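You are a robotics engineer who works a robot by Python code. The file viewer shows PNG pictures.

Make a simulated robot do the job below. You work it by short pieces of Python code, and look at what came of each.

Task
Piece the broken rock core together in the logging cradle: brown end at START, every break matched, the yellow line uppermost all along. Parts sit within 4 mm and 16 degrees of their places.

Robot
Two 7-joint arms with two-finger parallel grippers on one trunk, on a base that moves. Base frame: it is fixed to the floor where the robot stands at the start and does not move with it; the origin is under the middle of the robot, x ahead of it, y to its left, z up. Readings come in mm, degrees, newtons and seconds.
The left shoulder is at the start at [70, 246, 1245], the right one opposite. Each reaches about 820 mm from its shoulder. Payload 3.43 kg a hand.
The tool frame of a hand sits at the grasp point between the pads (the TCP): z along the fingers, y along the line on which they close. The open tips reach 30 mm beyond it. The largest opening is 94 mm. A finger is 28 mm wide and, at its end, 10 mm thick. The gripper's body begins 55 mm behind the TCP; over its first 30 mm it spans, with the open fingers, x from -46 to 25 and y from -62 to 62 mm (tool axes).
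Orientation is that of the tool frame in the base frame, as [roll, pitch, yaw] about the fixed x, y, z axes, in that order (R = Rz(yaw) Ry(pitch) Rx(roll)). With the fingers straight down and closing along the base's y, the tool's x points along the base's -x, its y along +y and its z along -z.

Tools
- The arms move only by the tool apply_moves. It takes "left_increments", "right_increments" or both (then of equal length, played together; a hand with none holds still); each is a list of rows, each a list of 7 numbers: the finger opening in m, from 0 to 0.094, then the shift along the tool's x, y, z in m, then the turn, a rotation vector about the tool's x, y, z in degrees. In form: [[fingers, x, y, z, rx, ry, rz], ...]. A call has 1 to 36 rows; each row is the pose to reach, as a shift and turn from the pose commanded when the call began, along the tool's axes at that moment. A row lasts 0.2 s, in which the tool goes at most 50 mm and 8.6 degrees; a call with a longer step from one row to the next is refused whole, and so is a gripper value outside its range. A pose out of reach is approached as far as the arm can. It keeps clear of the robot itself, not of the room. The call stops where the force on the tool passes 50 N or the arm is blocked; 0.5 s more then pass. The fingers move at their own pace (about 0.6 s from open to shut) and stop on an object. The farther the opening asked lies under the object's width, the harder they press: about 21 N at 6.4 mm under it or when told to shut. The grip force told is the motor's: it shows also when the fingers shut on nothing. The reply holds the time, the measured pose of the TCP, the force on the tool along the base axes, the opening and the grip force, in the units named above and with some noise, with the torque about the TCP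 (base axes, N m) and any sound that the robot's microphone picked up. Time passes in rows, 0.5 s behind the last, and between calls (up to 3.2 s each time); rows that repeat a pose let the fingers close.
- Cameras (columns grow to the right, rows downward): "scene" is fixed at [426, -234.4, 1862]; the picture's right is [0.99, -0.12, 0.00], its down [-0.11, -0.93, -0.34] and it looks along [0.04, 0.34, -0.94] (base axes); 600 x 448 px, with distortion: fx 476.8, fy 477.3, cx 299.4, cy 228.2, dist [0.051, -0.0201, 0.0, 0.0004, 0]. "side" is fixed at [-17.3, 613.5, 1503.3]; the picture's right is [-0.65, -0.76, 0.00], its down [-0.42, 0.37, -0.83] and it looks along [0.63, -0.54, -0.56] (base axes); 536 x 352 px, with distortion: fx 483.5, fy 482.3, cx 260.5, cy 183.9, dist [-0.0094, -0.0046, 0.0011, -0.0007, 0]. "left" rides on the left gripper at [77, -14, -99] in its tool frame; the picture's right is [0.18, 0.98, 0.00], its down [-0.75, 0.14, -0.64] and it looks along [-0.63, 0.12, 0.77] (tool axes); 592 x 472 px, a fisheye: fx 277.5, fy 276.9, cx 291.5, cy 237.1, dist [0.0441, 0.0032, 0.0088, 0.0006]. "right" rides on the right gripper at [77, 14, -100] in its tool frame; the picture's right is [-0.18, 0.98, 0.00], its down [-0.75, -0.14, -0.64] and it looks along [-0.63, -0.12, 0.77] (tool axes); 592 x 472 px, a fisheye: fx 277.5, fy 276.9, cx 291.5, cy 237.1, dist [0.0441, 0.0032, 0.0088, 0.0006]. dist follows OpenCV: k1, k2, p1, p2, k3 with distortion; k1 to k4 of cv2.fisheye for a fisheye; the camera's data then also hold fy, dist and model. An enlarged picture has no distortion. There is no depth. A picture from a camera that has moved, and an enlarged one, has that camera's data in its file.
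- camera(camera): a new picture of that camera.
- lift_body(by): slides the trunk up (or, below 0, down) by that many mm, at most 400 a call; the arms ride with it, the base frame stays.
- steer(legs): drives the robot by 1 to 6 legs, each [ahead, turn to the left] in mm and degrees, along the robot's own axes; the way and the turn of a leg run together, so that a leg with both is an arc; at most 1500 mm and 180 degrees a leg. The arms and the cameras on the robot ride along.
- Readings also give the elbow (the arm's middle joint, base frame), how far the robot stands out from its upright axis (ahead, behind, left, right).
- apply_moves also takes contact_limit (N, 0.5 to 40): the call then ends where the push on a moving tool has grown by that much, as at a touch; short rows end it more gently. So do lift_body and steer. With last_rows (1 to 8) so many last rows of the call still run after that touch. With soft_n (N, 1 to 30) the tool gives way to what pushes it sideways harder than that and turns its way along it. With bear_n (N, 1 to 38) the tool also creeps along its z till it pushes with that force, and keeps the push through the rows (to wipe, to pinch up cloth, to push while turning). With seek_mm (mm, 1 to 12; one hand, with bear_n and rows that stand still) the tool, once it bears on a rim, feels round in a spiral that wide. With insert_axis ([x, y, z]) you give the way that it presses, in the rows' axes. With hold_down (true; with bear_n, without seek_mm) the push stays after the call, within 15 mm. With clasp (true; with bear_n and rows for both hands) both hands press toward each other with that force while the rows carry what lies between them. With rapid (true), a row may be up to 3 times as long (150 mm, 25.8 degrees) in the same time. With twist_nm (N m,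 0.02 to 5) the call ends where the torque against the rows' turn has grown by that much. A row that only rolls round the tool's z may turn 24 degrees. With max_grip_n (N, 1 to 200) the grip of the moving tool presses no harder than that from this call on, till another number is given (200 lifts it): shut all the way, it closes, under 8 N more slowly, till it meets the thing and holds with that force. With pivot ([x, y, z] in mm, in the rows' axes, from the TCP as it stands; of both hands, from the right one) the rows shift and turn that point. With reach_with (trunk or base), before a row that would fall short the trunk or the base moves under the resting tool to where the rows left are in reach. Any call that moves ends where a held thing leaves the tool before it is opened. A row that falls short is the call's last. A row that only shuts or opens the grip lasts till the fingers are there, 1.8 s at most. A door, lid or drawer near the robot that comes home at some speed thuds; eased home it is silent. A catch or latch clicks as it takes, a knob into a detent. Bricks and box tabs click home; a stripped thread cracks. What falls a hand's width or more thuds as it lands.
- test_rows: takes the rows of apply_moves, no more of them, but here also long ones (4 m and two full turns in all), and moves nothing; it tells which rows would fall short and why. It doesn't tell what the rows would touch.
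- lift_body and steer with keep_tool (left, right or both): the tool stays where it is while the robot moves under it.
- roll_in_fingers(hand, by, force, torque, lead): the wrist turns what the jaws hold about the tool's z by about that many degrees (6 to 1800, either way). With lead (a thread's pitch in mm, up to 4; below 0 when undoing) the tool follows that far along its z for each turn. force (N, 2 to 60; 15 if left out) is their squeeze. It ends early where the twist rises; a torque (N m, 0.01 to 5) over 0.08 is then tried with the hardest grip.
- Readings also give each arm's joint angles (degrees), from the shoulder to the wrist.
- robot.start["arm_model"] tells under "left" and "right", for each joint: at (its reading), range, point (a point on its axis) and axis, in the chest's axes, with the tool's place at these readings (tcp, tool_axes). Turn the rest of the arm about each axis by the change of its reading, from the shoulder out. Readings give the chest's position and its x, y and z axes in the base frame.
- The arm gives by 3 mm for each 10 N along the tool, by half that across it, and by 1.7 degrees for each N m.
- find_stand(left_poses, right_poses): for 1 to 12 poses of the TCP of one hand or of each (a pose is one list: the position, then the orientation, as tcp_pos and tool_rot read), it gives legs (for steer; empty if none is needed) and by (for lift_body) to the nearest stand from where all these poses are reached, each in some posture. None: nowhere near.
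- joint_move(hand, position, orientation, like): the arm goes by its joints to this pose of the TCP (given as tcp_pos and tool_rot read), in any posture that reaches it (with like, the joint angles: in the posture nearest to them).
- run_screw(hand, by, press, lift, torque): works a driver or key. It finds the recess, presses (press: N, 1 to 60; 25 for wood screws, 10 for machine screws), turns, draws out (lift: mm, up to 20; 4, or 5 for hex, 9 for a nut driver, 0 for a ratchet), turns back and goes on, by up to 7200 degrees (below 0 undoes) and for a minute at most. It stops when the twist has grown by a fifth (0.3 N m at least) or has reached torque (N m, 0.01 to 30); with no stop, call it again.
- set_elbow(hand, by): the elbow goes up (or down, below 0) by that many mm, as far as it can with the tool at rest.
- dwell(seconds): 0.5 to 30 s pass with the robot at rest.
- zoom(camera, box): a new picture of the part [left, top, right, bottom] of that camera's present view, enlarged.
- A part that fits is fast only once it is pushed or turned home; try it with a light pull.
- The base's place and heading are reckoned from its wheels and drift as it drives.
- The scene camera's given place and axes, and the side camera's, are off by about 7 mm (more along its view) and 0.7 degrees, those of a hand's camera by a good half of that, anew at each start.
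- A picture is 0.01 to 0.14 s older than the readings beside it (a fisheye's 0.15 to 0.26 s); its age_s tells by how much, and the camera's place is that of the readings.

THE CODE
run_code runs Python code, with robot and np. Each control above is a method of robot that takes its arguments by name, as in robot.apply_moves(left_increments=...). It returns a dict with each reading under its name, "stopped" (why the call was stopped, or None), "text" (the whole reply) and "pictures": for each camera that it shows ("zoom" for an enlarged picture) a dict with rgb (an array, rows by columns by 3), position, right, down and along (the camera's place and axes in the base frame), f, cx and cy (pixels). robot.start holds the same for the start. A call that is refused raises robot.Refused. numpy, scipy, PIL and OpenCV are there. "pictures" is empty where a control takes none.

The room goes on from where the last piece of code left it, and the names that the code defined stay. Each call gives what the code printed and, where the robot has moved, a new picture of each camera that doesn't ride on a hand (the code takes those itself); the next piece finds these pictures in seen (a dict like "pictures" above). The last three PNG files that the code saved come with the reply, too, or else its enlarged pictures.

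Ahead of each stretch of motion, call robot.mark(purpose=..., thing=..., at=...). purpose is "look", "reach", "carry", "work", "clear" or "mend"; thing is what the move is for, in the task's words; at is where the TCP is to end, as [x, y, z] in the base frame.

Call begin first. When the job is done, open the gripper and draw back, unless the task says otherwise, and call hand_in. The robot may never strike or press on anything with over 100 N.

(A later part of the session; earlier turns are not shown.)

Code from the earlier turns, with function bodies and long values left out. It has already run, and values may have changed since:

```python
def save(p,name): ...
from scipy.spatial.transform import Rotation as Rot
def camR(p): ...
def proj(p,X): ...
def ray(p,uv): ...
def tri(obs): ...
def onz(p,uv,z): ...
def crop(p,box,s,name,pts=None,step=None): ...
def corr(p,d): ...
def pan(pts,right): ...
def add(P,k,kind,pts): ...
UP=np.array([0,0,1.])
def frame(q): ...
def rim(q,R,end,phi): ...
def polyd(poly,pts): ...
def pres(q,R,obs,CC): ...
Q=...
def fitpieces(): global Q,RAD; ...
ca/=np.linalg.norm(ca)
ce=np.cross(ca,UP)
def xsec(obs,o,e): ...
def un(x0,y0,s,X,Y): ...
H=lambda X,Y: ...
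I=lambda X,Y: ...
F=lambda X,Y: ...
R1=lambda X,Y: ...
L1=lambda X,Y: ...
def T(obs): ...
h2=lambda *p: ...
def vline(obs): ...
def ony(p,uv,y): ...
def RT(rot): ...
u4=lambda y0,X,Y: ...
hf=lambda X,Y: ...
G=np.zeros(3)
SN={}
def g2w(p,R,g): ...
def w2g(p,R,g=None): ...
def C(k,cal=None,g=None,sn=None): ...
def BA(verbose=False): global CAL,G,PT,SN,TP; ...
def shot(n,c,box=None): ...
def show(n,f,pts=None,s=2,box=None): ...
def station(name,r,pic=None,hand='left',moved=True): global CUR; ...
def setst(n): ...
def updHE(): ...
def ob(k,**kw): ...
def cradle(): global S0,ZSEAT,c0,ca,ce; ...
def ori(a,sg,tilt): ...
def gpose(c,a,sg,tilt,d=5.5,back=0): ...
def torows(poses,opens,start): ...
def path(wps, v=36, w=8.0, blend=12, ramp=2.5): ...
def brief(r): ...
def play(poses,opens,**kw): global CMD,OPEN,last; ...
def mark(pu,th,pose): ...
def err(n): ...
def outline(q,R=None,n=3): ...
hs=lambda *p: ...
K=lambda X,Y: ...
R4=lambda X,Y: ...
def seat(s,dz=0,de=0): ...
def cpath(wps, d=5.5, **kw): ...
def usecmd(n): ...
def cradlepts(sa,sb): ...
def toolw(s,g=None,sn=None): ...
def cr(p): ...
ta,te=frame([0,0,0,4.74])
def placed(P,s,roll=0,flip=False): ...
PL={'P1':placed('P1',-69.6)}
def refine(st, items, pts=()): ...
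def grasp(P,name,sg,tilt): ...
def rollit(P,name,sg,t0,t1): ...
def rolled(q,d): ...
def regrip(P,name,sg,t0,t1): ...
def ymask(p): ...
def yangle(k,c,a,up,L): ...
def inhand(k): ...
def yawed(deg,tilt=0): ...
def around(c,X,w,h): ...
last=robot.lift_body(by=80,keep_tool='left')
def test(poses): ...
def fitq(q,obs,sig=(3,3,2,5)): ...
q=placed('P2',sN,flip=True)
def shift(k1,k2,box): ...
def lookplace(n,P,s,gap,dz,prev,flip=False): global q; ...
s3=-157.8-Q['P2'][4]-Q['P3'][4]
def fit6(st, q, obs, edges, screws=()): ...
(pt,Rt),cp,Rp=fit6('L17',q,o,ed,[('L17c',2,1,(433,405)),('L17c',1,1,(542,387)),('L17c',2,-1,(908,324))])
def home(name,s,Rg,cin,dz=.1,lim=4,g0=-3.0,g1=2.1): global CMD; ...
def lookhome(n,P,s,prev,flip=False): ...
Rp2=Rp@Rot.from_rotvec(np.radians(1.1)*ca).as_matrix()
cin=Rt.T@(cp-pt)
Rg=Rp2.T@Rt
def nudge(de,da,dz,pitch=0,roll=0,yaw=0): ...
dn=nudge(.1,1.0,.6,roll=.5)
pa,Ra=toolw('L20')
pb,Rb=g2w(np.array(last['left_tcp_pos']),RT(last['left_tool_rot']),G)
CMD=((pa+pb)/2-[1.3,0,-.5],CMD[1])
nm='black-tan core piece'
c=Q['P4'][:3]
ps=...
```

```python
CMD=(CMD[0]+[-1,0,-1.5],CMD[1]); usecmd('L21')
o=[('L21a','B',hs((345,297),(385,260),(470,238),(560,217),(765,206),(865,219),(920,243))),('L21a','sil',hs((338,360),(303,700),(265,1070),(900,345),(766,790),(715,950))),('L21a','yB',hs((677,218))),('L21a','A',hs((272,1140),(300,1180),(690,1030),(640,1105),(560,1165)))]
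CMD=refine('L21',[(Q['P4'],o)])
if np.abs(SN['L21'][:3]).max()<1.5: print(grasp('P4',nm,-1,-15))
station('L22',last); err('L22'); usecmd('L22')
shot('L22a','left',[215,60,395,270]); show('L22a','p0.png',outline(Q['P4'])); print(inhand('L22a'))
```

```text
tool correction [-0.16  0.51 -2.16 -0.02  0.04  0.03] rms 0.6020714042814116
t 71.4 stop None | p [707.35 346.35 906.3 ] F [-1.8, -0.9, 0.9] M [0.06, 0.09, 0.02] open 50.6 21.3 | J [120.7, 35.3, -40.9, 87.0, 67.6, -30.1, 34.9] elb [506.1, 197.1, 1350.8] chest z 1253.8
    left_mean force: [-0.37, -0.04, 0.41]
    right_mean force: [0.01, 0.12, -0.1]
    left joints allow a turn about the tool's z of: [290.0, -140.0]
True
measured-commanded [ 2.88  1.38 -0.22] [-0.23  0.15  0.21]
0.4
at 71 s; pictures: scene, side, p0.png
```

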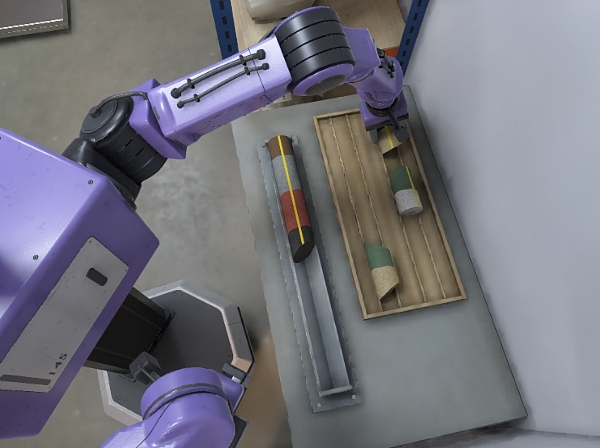

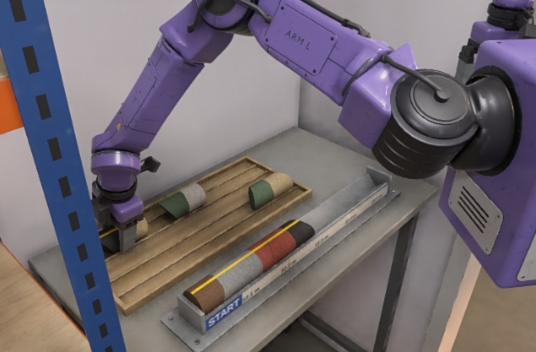

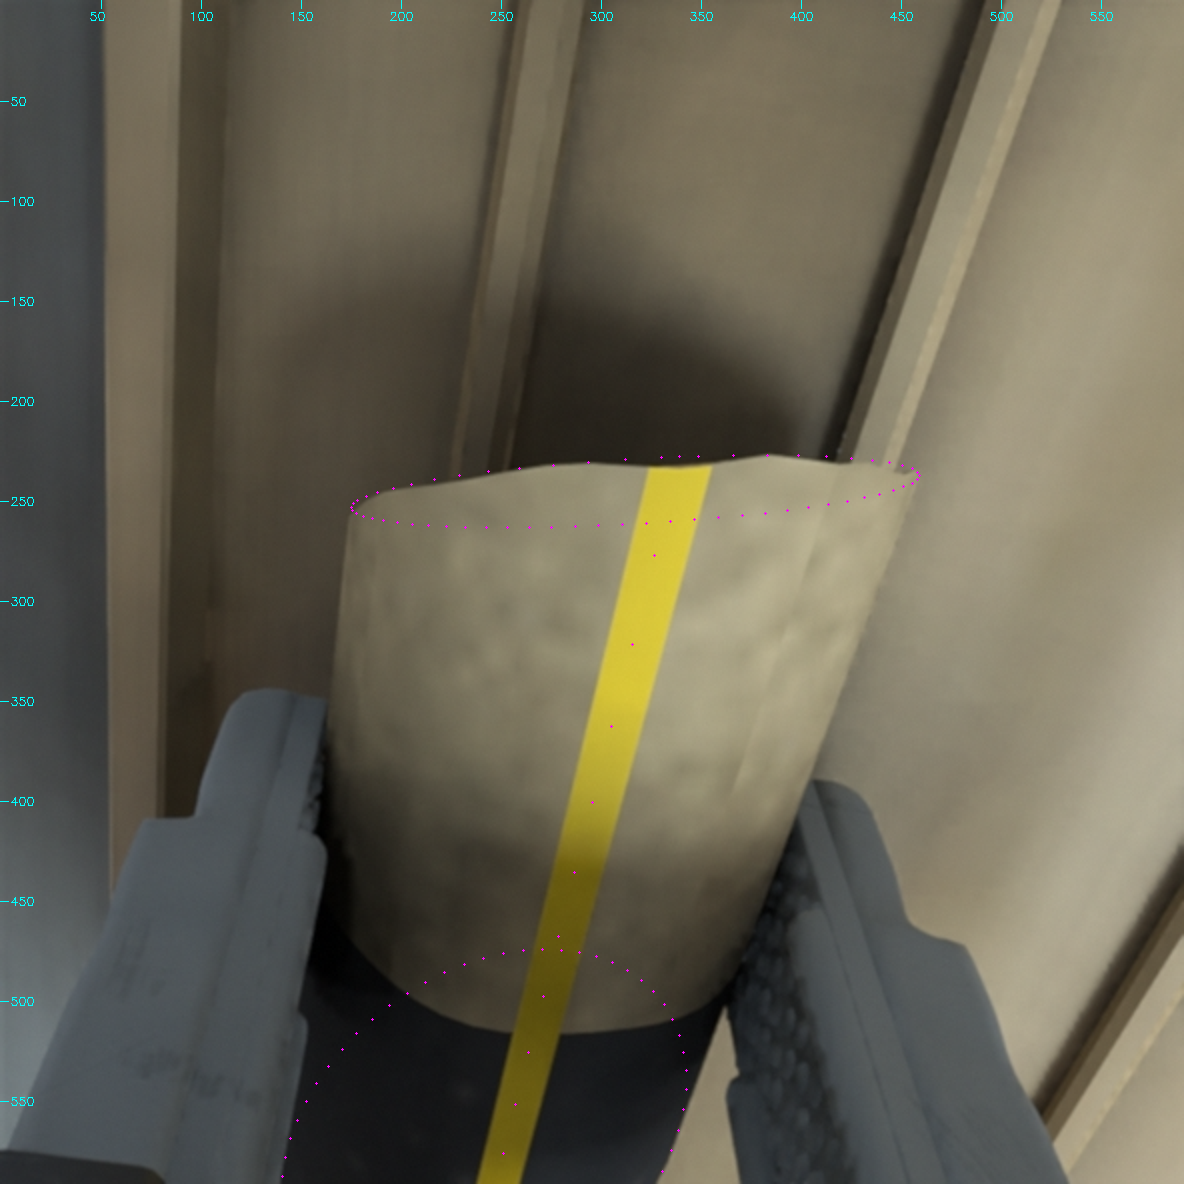

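```python
tl=.4; s4=s3-Q['P3'][4]-Q['P4'][4]; c=Q['P4'][:3]
ps=cpath([(c+UP*40,ori(ta,-1,-14)),(c+UP*78-te*28-ta*30,ori(ta,-1,-12)),(seat(s4-14,68,8),ori(ca,-1,tl)),(seat(s4-11,36),ori(ca,-1,tl)),(seat(s4-6,12),ori(ca,-1,tl))],v=36,ramp=3.5)
if test(ps):
    mark('carry',nm,gpose(seat(s4),ca,-1,tl)); play(ps,40); lookplace('L23','P4',s4,6,12,'P3')
```

```text
18 rows: every row is in reach
t 75.4 stop None | p [488.19  27.56 939.5 ] F [-0.3, 0.3, -5.0] M [0.01, 0.0, 0.01] open 50.7 21.4 | J [138.5, -5.9, -7.9, 130.9, 53.9, -15.4, 80.6] elb [394.0, 18.7, 1455.0] chest z 1255.4
    left joints allow a turn about the tool's z of: [360.0, -90.0]
measured-commanded [2.09 0.59 2.03] [-0.03  0.29  0.01]
in hand 0.5
at 75 s; pictures: scene, side, p0.png, p1.png, p2.png
```

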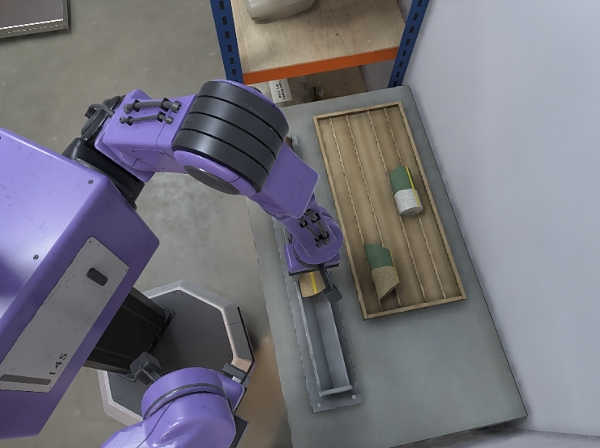

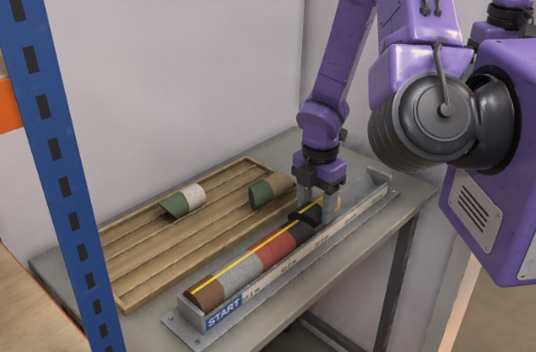

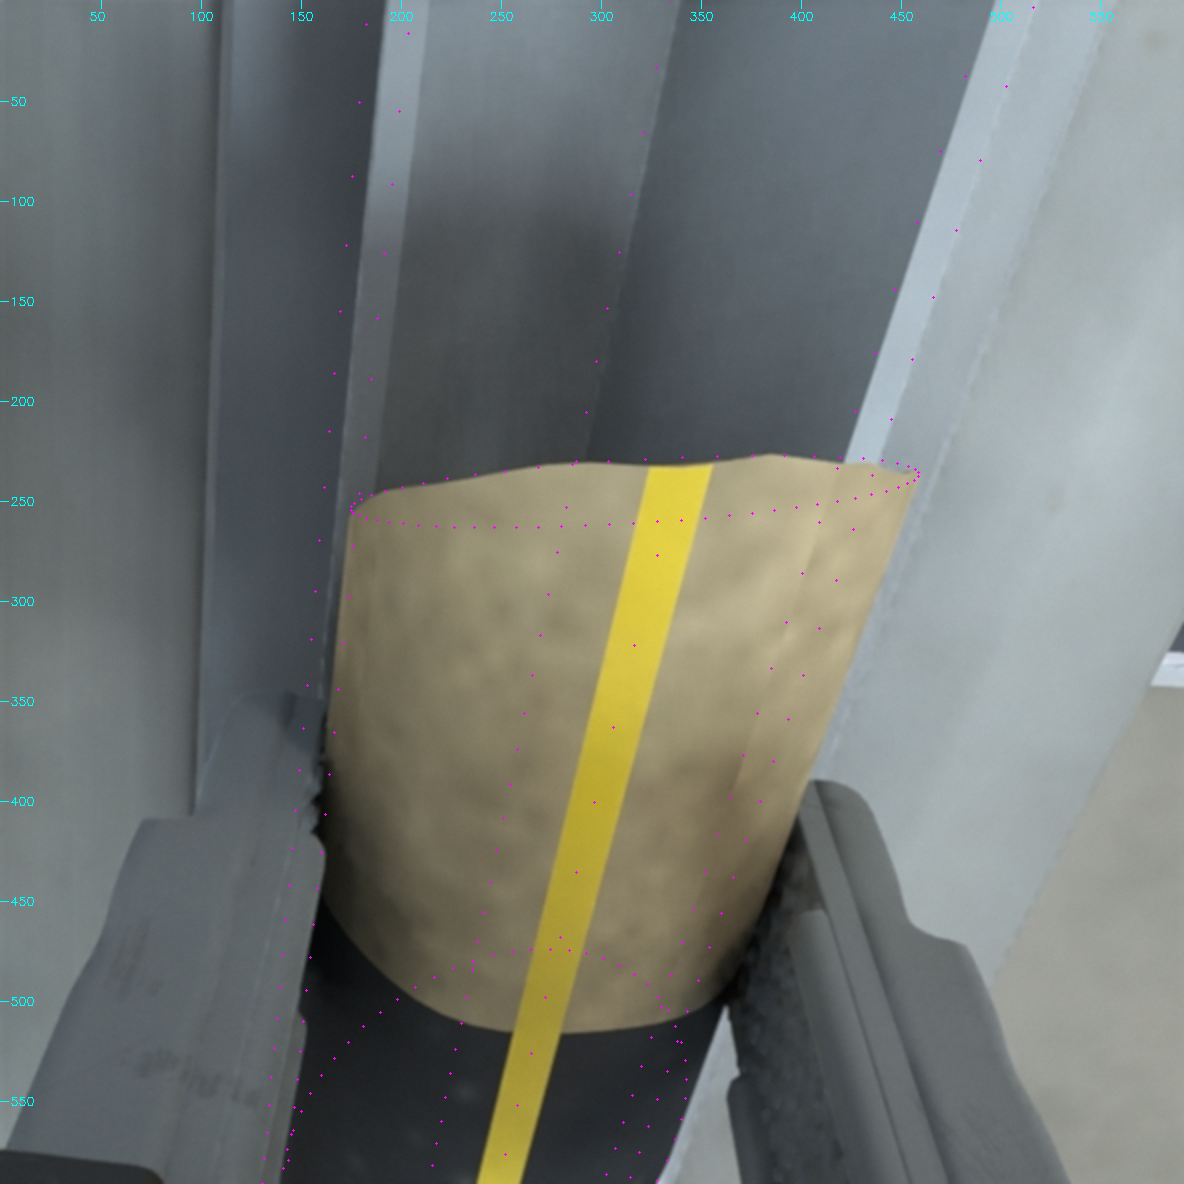

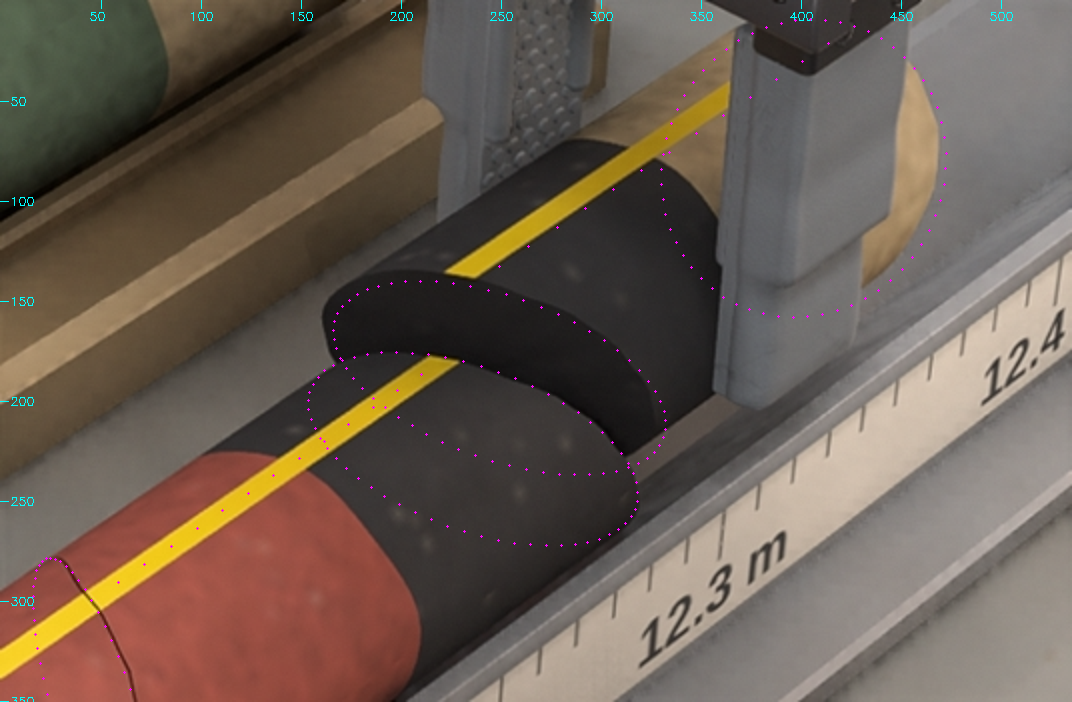

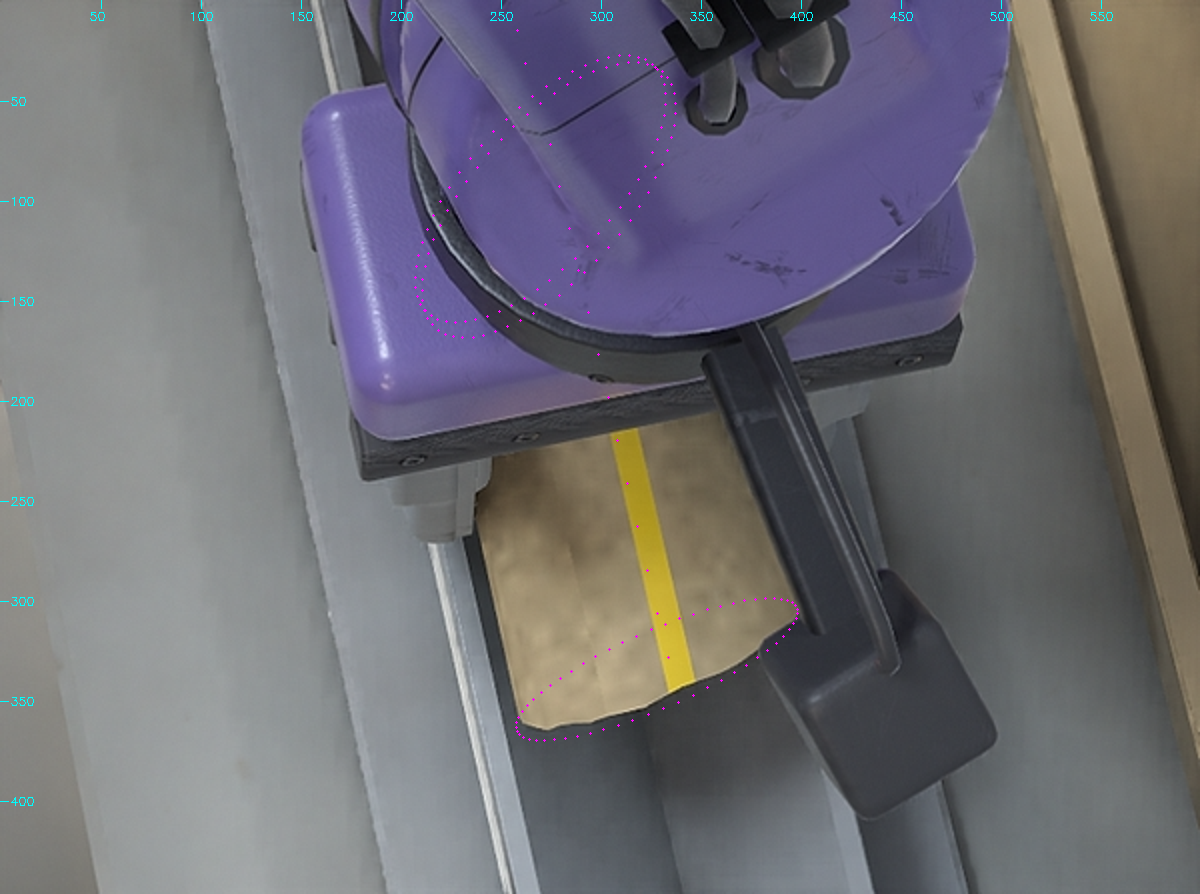

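```python
o=[('L23a','B',hs((350,512),(385,491),(470,480),(560,463),(770,454),(870,462),(917,476))),('L23a','yB',hs((681,465))),('L23a','sil',hs((347,540),(331,700),(905,510),(815,770),(660,1175))),
('L23s','yA',hs((460,275))),('L23s','A',hs((323,315),(350,280),(400,269),(550,308),(620,360),(655,420))),('L23s','sil',hs((380,260),(560,145),(715,42),(670,424),(712,396))),('L23s','B',hs((915,68),(938,145),(922,230))),
('L23c','yB',hs((681,688))),('L23c','B',hs((525,724),(590,721),(645,709),(735,668),(790,622))),('L23c','sil',hs((480,525),(520,715)))]
ed=[('L23a',29.9,890.2,hs((383,10),(321,680))),('L23a',26.05,889.9,hs((427,10),(376,490))),('L23a',.3,863.9,hs((680,10),(588,455))),('L23a',-25.55,889.9,hs((990,10),(845,458))),('L23a',-29.5,890.2,hs((1035,10),(880,458)))]
(pt,Rt),cp,Rp=fit6('L23',q,o,ed,[('L23c',2,1,(412,461)),('L23c',1,1,(525,437)),('L23c',2,-1,(907,360))])
cin=Rt.T@(cp-pt); print(cin,[yangle('L23'+k,cp,ca,UP,25) for k in 'asc'])
if np.abs(cin-[0,0,24.5]).max()<1.5:
    CMD=(pt,Rt); home(nm,s4,ori(ca,-1,tl),cin,dz=0,lim=5); lookhome('L24','P4',s4,'P3')
```

```text
tool [ 1.27  1.09  2.48 -0.16 -0.1  -0.09] piece e,a,z [1.34 1.33 1.9 ] pitch,roll,yaw [ 0.07 -0.23 -0.31] rms 0.6320667435239294
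[-0.43  0.06 25.07] [-0.3, 1.1, -0.5]
5 rows: every row is in reach
t 76.7 stop None | p [485.67  29.73 926.  ] F [-0.6, 0.2, -4.4] M [-0.02, 0.01, -0.04] open 50.7 21.0 | J [136.0, -3.4, -7.2, 130.2, 53.5, -12.0, 78.2] elb [410.3, 20.9, 1441.5] chest z 1255.4
    left joints allow a turn about the tool's z of: [360.0, -110.0]
t 78.7 stop None | p [485.34  33.43 925.8 ] F [1.5, -3.8, -2.3] M [-0.12, -0.02, 0.06] open 50.7 21.4 | J [136.3, -2.2, -7.5, 130.7, 53.1, -11.2, 77.1] elb [412.6, 25.2, 1445.3] chest z 1255.4
    left joints allow a turn about the tool's z of: [360.0, -110.0]
rolls [-0.3, 2.6, None, -0.3]
at 79 s; pictures: scene, side, p0.png, p1.png, p2.png
```

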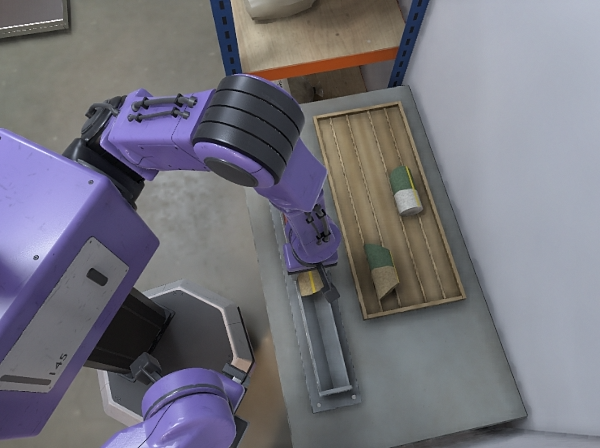

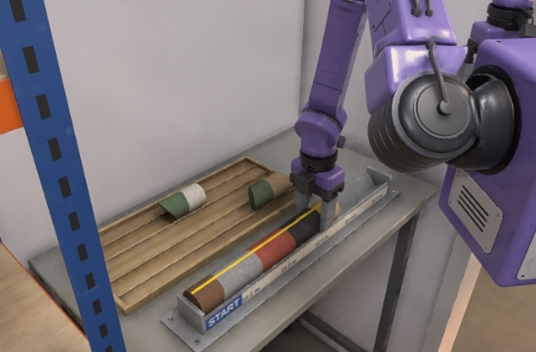

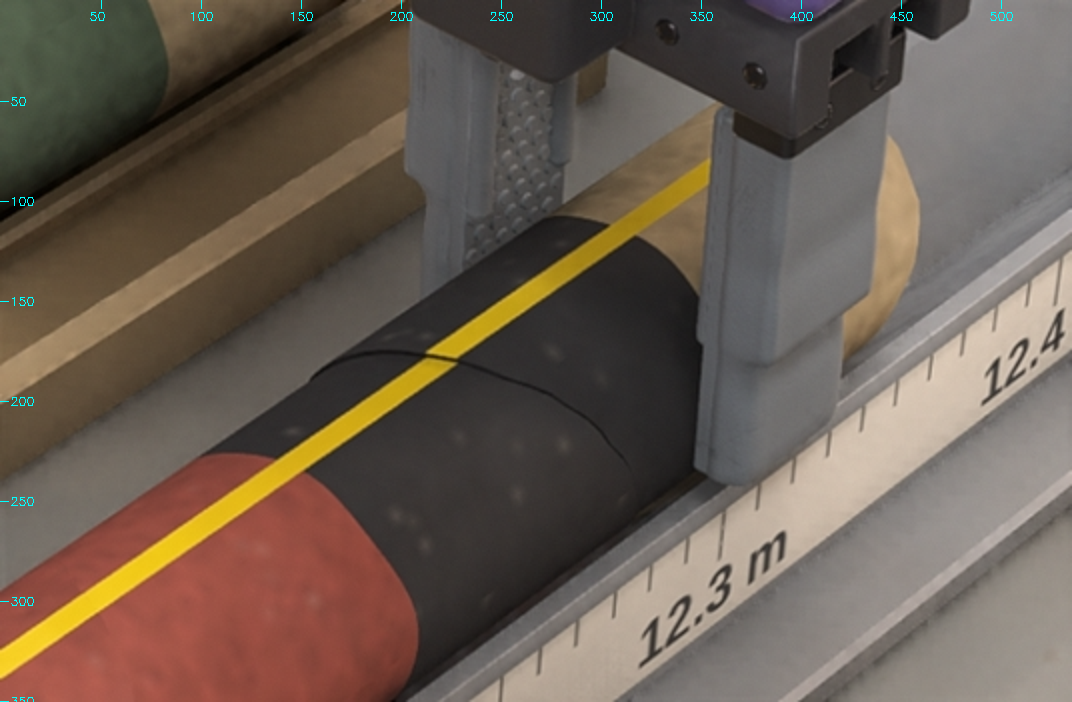

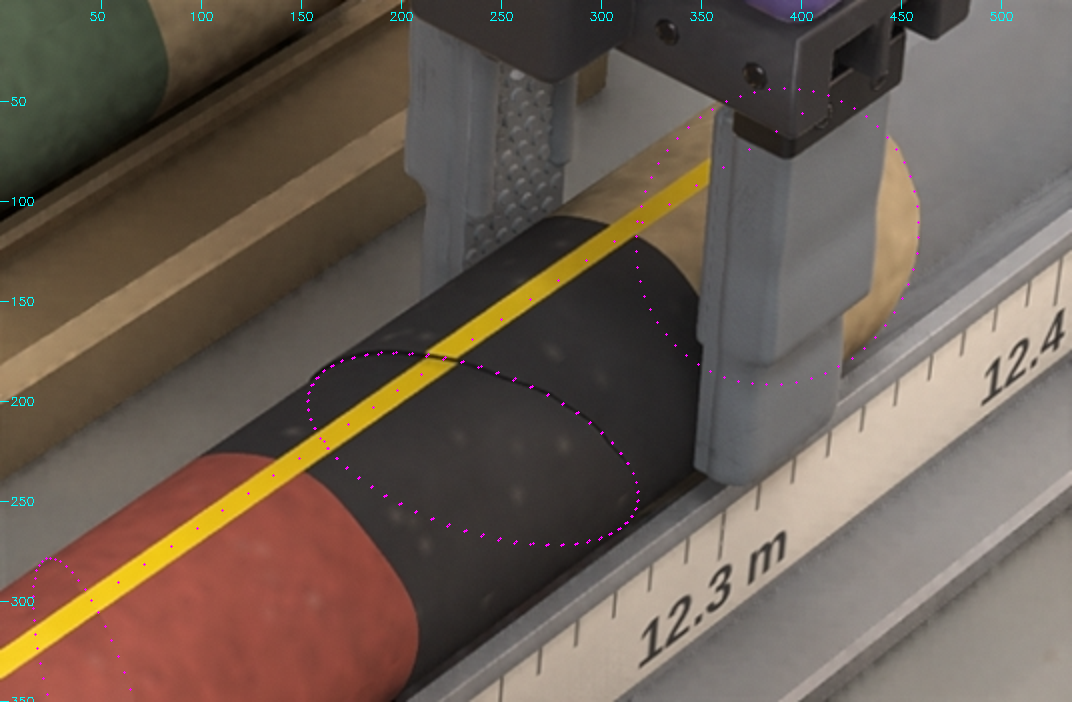

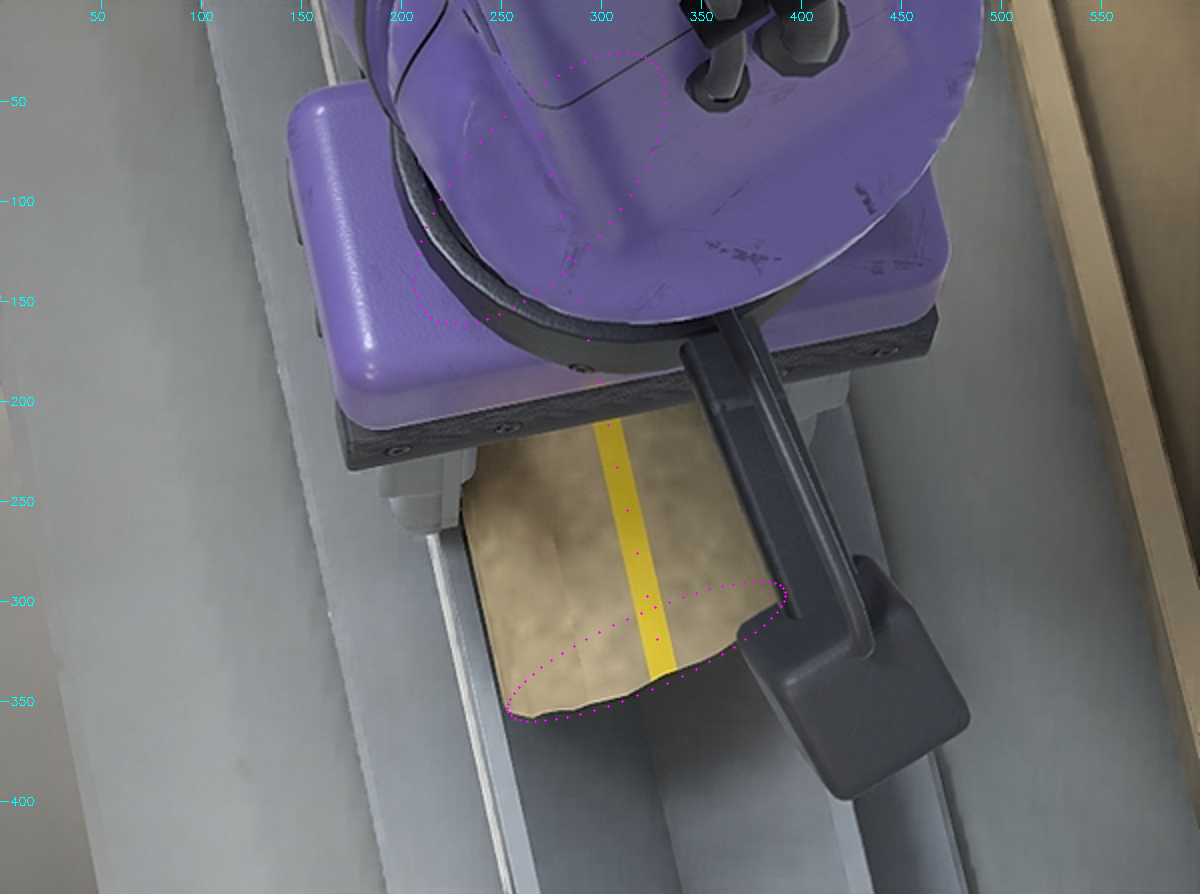

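```python
dn=nudge(0,-.2,-1.3); mark('carry',nm,dn); play([dn],40)
mark('clear',nm,CMD); play([CMD],64)
PL['P3']=placed('P3',s3+.4); PL['P4']=placed('P4',s4+.2)
CMD=nudge(0,0,1.2)
nm='tan-green core piece'; c=Q['P5'][:3]; cc=seat(s4+1)
ps=path([CMD,gpose(cc,ca,-1,2,back=25),gpose(cc,ca,-1,8,back=62),gpose(c-te*12,ta,-1,19,back=85),gpose(c,ta,-1,21,back=42)],v=40,blend=18)
if test(ps):
    mark('reach',nm,gpose(c,ta,-1,21)); play(ps,60)
    station('L25',last); err('L25'); usecmd('L25')
    shot('L25a','left',[220,80,380,250]); show('L25a','p0.png',outline(Q['P5']))
    shot('L25s','side',around('side',seat(s4+25,10),90,61)); show('L25s','p1.png',outline(PL['P4']))
    print('rolls',[yangle('L25s',PL[P][:3],ca,UP,30) for P in ('P3','P4')])
```

```text
t 79.0 stop None | p [485.44  33.33 925.6 ] F [1.2, -2.9, -1.4] M [-0.07, -0.01, -0.01] open 50.7 21.1 | J [136.2, -2.2, -7.6, 130.7, 53.1, -11.2, 77.1] elb [412.6, 25.2, 1445.3] chest z 1255.3
    left joints allow a turn about the tool's z of: [360.0, -110.0]
t 80.0 stop None | p [484.83  34.13 925.9 ] F [0.6, -0.4, -0.1] M [-0.01, 0.05, -0.01] open 63.8 0.1 | J [136.2, -2.5, -7.6, 130.6, 53.2, -11.4, 77.3] elb [412.7, 25.0, 1442.3] chest z 1256.4
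    left_mean force: [0.37, -0.83, -1.31]
    right_mean force: [0.25, -0.32, -0.14]
    left joints allow a turn about the tool's z of: [360.0, -110.0]
10 rows: every row is in reach
t 82.5 stop None | p [666.84  22.59 943.3 ] F [0.1, 0.0, -0.5] M [0.0, 0.02, -0.01] open 59.6 0.0 | J [113.0, 6.3, -21.0, 72.7, 48.6, -77.1, 115.6] elb [484.7, 36.9, 1343.1] chest z 1256.3
    left joints allow a turn about the tool's z of: [330.0, -60.0]
measured-commanded [ 1.9   0.26 -2.16] [-0.07  0.42 -0.15]
rolls [-0.3, -0.1]
at 82 s; pictures: scene, side, p0.png, p1.png
```

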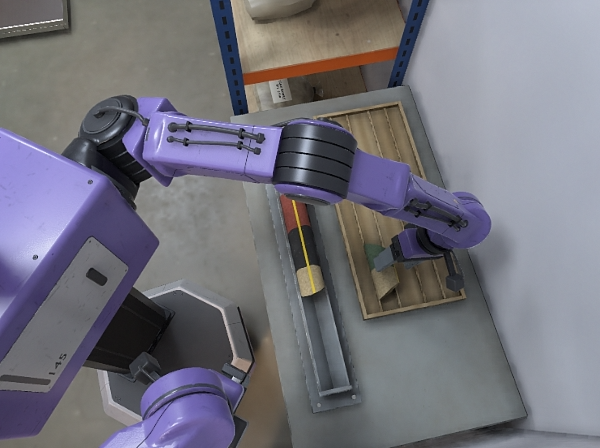

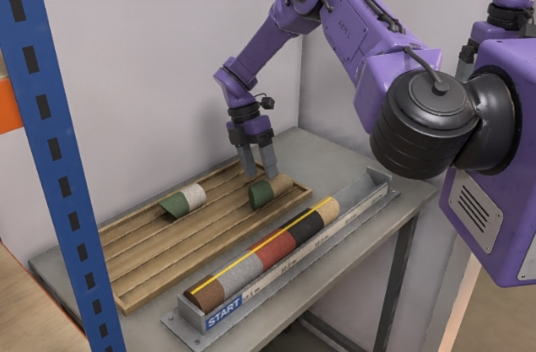

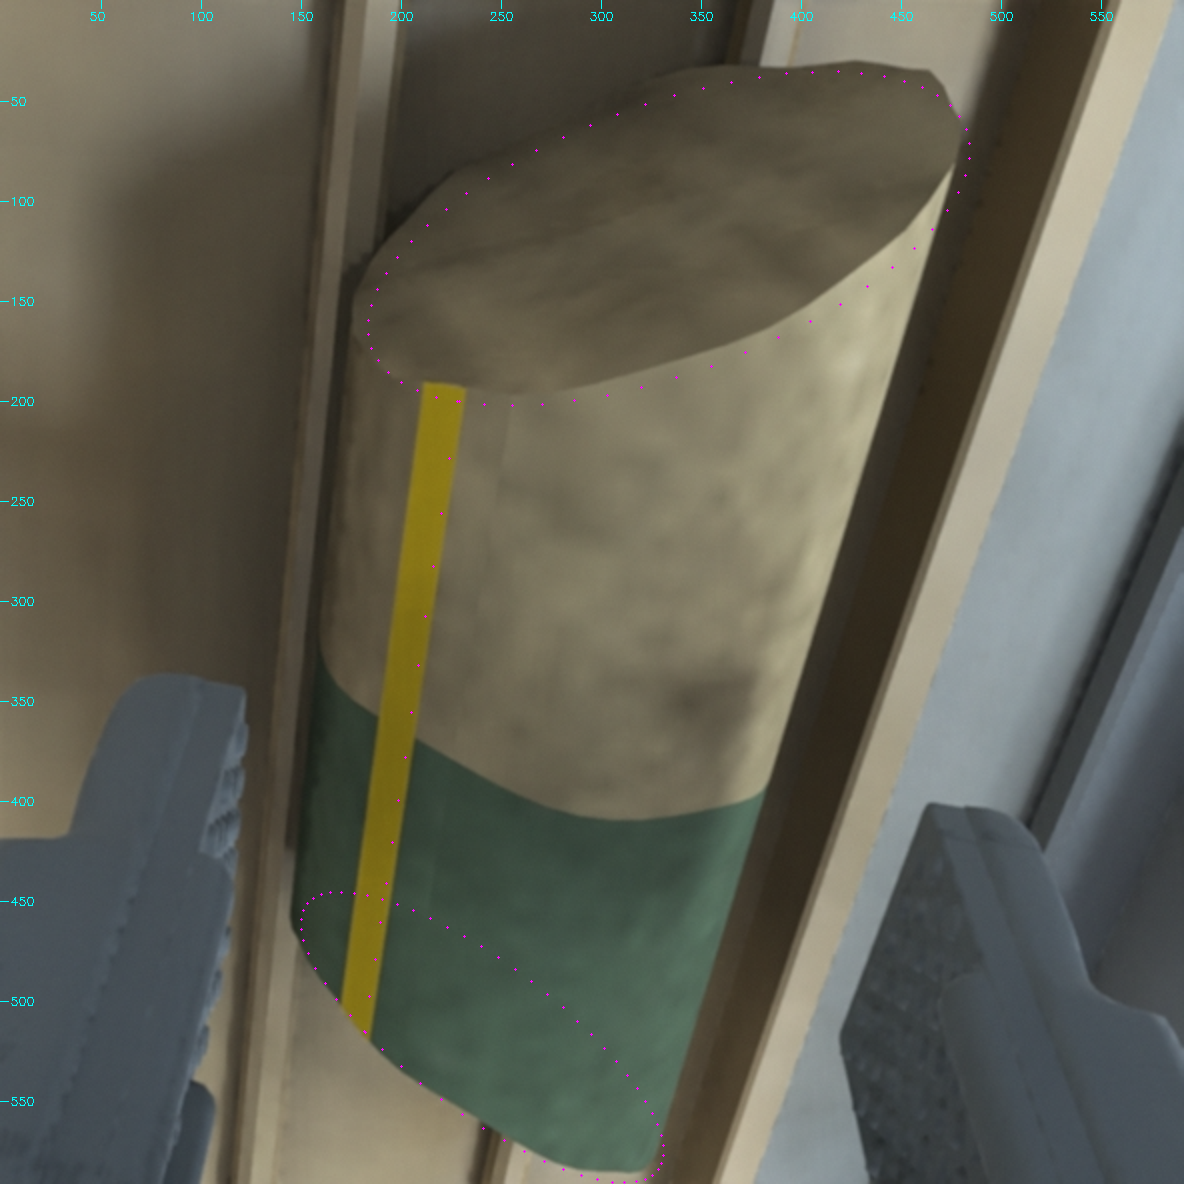

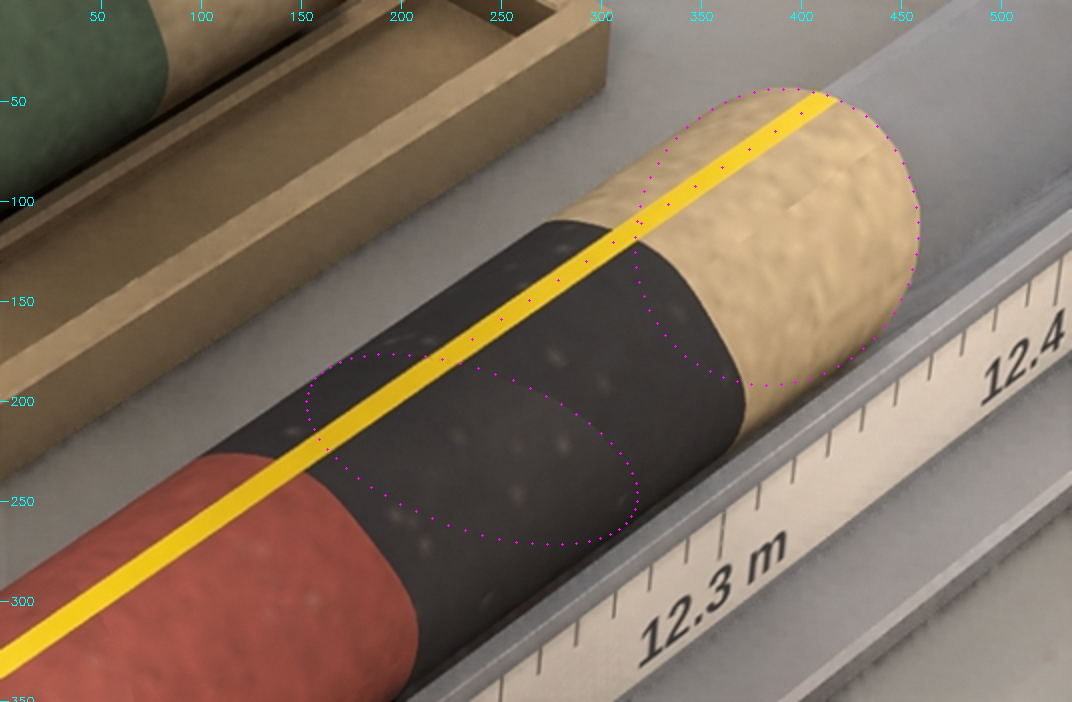

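```python
o=[('L25a','B',hs((353,305),(380,250),(455,172),(720,65),(860,61),(930,71),(962,135),(905,230),(770,327),(640,372),(520,394),(385,372))),
('L25a','sil',hs((950,185),(767,790),(655,1150),(320,650),(291,915))),('L25a','yB',hs((444,384))),('L25a','yA',hs((355,1022))),('L25a','A',hs((310,962),(420,1085),(500,1133),(570,1167),(640,1171)))]
CMD=refine('L25',[(Q['P5'],o)])
if np.abs(SN['L25'][:3]).max()<1.8 and grasp('P5',nm,-1,21) and rollit('P5',nm,-1,21,-18):
    Q['P5']=rolled(Q['P5'],-39)
    if regrip('P5',nm,-1,-18,20): print('held')
station('L26',last); err('L26'); usecmd('L26')
shot('L26a','left',[215,60,395,270]); show('L26a','p0.png',outline(Q['P5'])); print(inhand('L26a'))
```

```text
tool correction [-1.28  0.93  0.11  0.09  0.04 -0.05] rms 0.4769874578664436
t 84.5 stop None | p [651.76  20.46 904.1 ] F [-1.8, -0.4, 1.7] M [0.0, 0.04, 0.0] open 50.9 20.8 | J [108.7, 6.0, -19.4, 72.9, 48.4, -71.8, 113.0] elb [488.7, 35.5, 1322.4] chest z 1256.3
    left_mean force: [-0.56, -0.09, 0.42]
    right_mean force: [0.01, -0.15, 0.12]
    left joints allow a turn about the tool's z of: [330.0, -60.0]
t 86.8 stop None | p [636.26  19.93 903.3 ] F [0.9, 0.7, -2.3] M [0.04, -0.03, -0.02] open 51.0 21.1 | J [124.1, -1.1, -11.9, 108.9, 48.8, -1.4, 75.3] elb [445.6, 15.0, 1392.9] chest z 1254.7
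    left joints allow a turn about the tool's z of: [360.0, -210.0]
t 89.7 stop None | p [652.24  21.87 903.7 ] F [-2.0, 0.0, 1.6] M [-0.03, 0.04, 0.01] open 50.8 21.1 | J [109.1, 4.5, -21.0, 74.4, 50.3, -70.3, 111.5] elb [484.3, 27.1, 1323.0] chest z 1255.6
    left_mean force: [-0.46, -0.1, 0.95]
    right_mean force: [-0.05, -0.16, 0.07]
    left joints allow a turn about the tool's z of: [330.0, -60.0]
held
measured-commanded [ 1.85 -1.01 -2.47] [-0.07  0.28  0.09]
1.1
at 90 s; pictures: scene, side, p0.png
```

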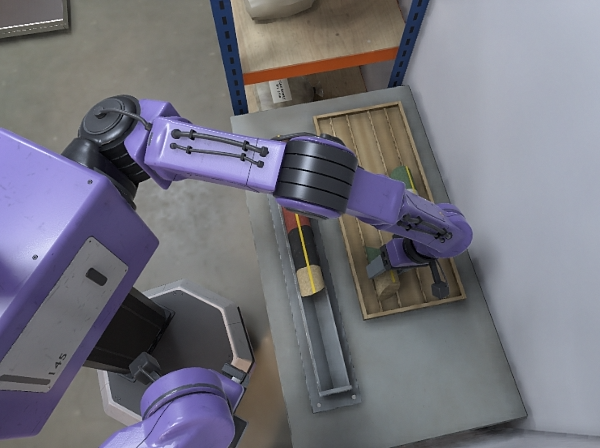

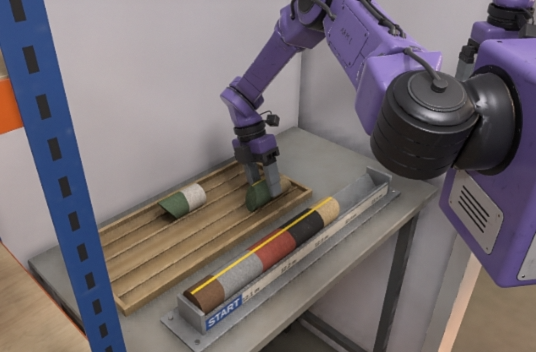

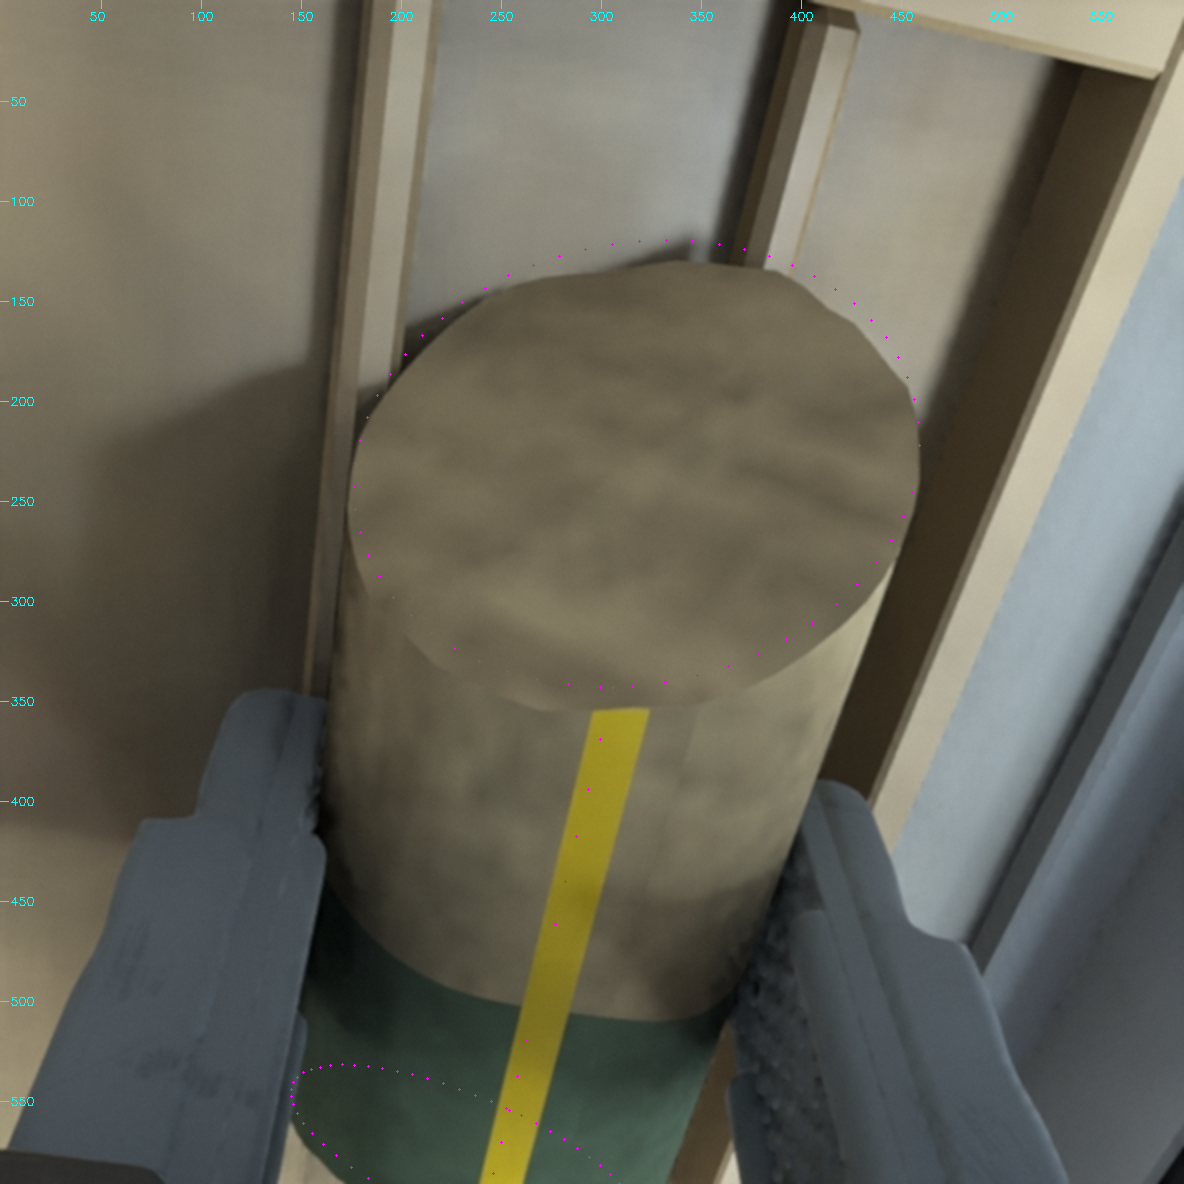

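```python
tl=-1.1; s5=s4+.2-Q['P4'][4]-Q['P5'][4]; c=Q['P5'][:3]
RZ=lambda d:Rot.from_euler('z',d,degrees=True).as_matrix()
top=seat(s5-44,58,2); a0=c+UP*70-te*10-ta*5
ps=cpath([(c+UP*40,ori(ta,-1,17)),(a0,RZ(-12)@ori(ta,-1,13)),((a0+top)/2+UP*16,RZ(-93)@ori(ta,-1,4)),(top,RZ(4)@ori(ca,1,tl)),(seat(s5-29,30),ori(ca,1,tl)),(seat(s5-15,12),ori(ca,1,tl))],v=26,w=8.4,ramp=2.5)
if test(ps):
    mark('carry',nm,gpose(seat(s5),ca,1,tl)); play(ps,40); lookplace('L27','P5',s5,15,12,'P4',flip=True)
    show('L27a','p0.png',np.r_[cradlepts(s5+150,s5-150),outline(q),outline(PL['P4'])])
```

```text
27 rows: every row is in reach
t 95.6 stop None | p [495.74 -71.28 935.1 ] F [0.5, 0.1, -4.8] M [-0.04, -0.01, 0.02] open 50.9 20.1 | J [134.6, -0.1, 8.4, 118.6, -16.9, -19.5, -19.9] elb [417.2, 26.9, 1436.6] chest z 1254.9
    left joints allow a turn about the tool's z of: [200.0, -120.0]
measured-commanded [ 0.42 -1.3  -1.89] [-0.27  0.52  0.18]
in hand 1.2
at 96 s; pictures: scene, side, p1.png, p2.png, p0.png
```

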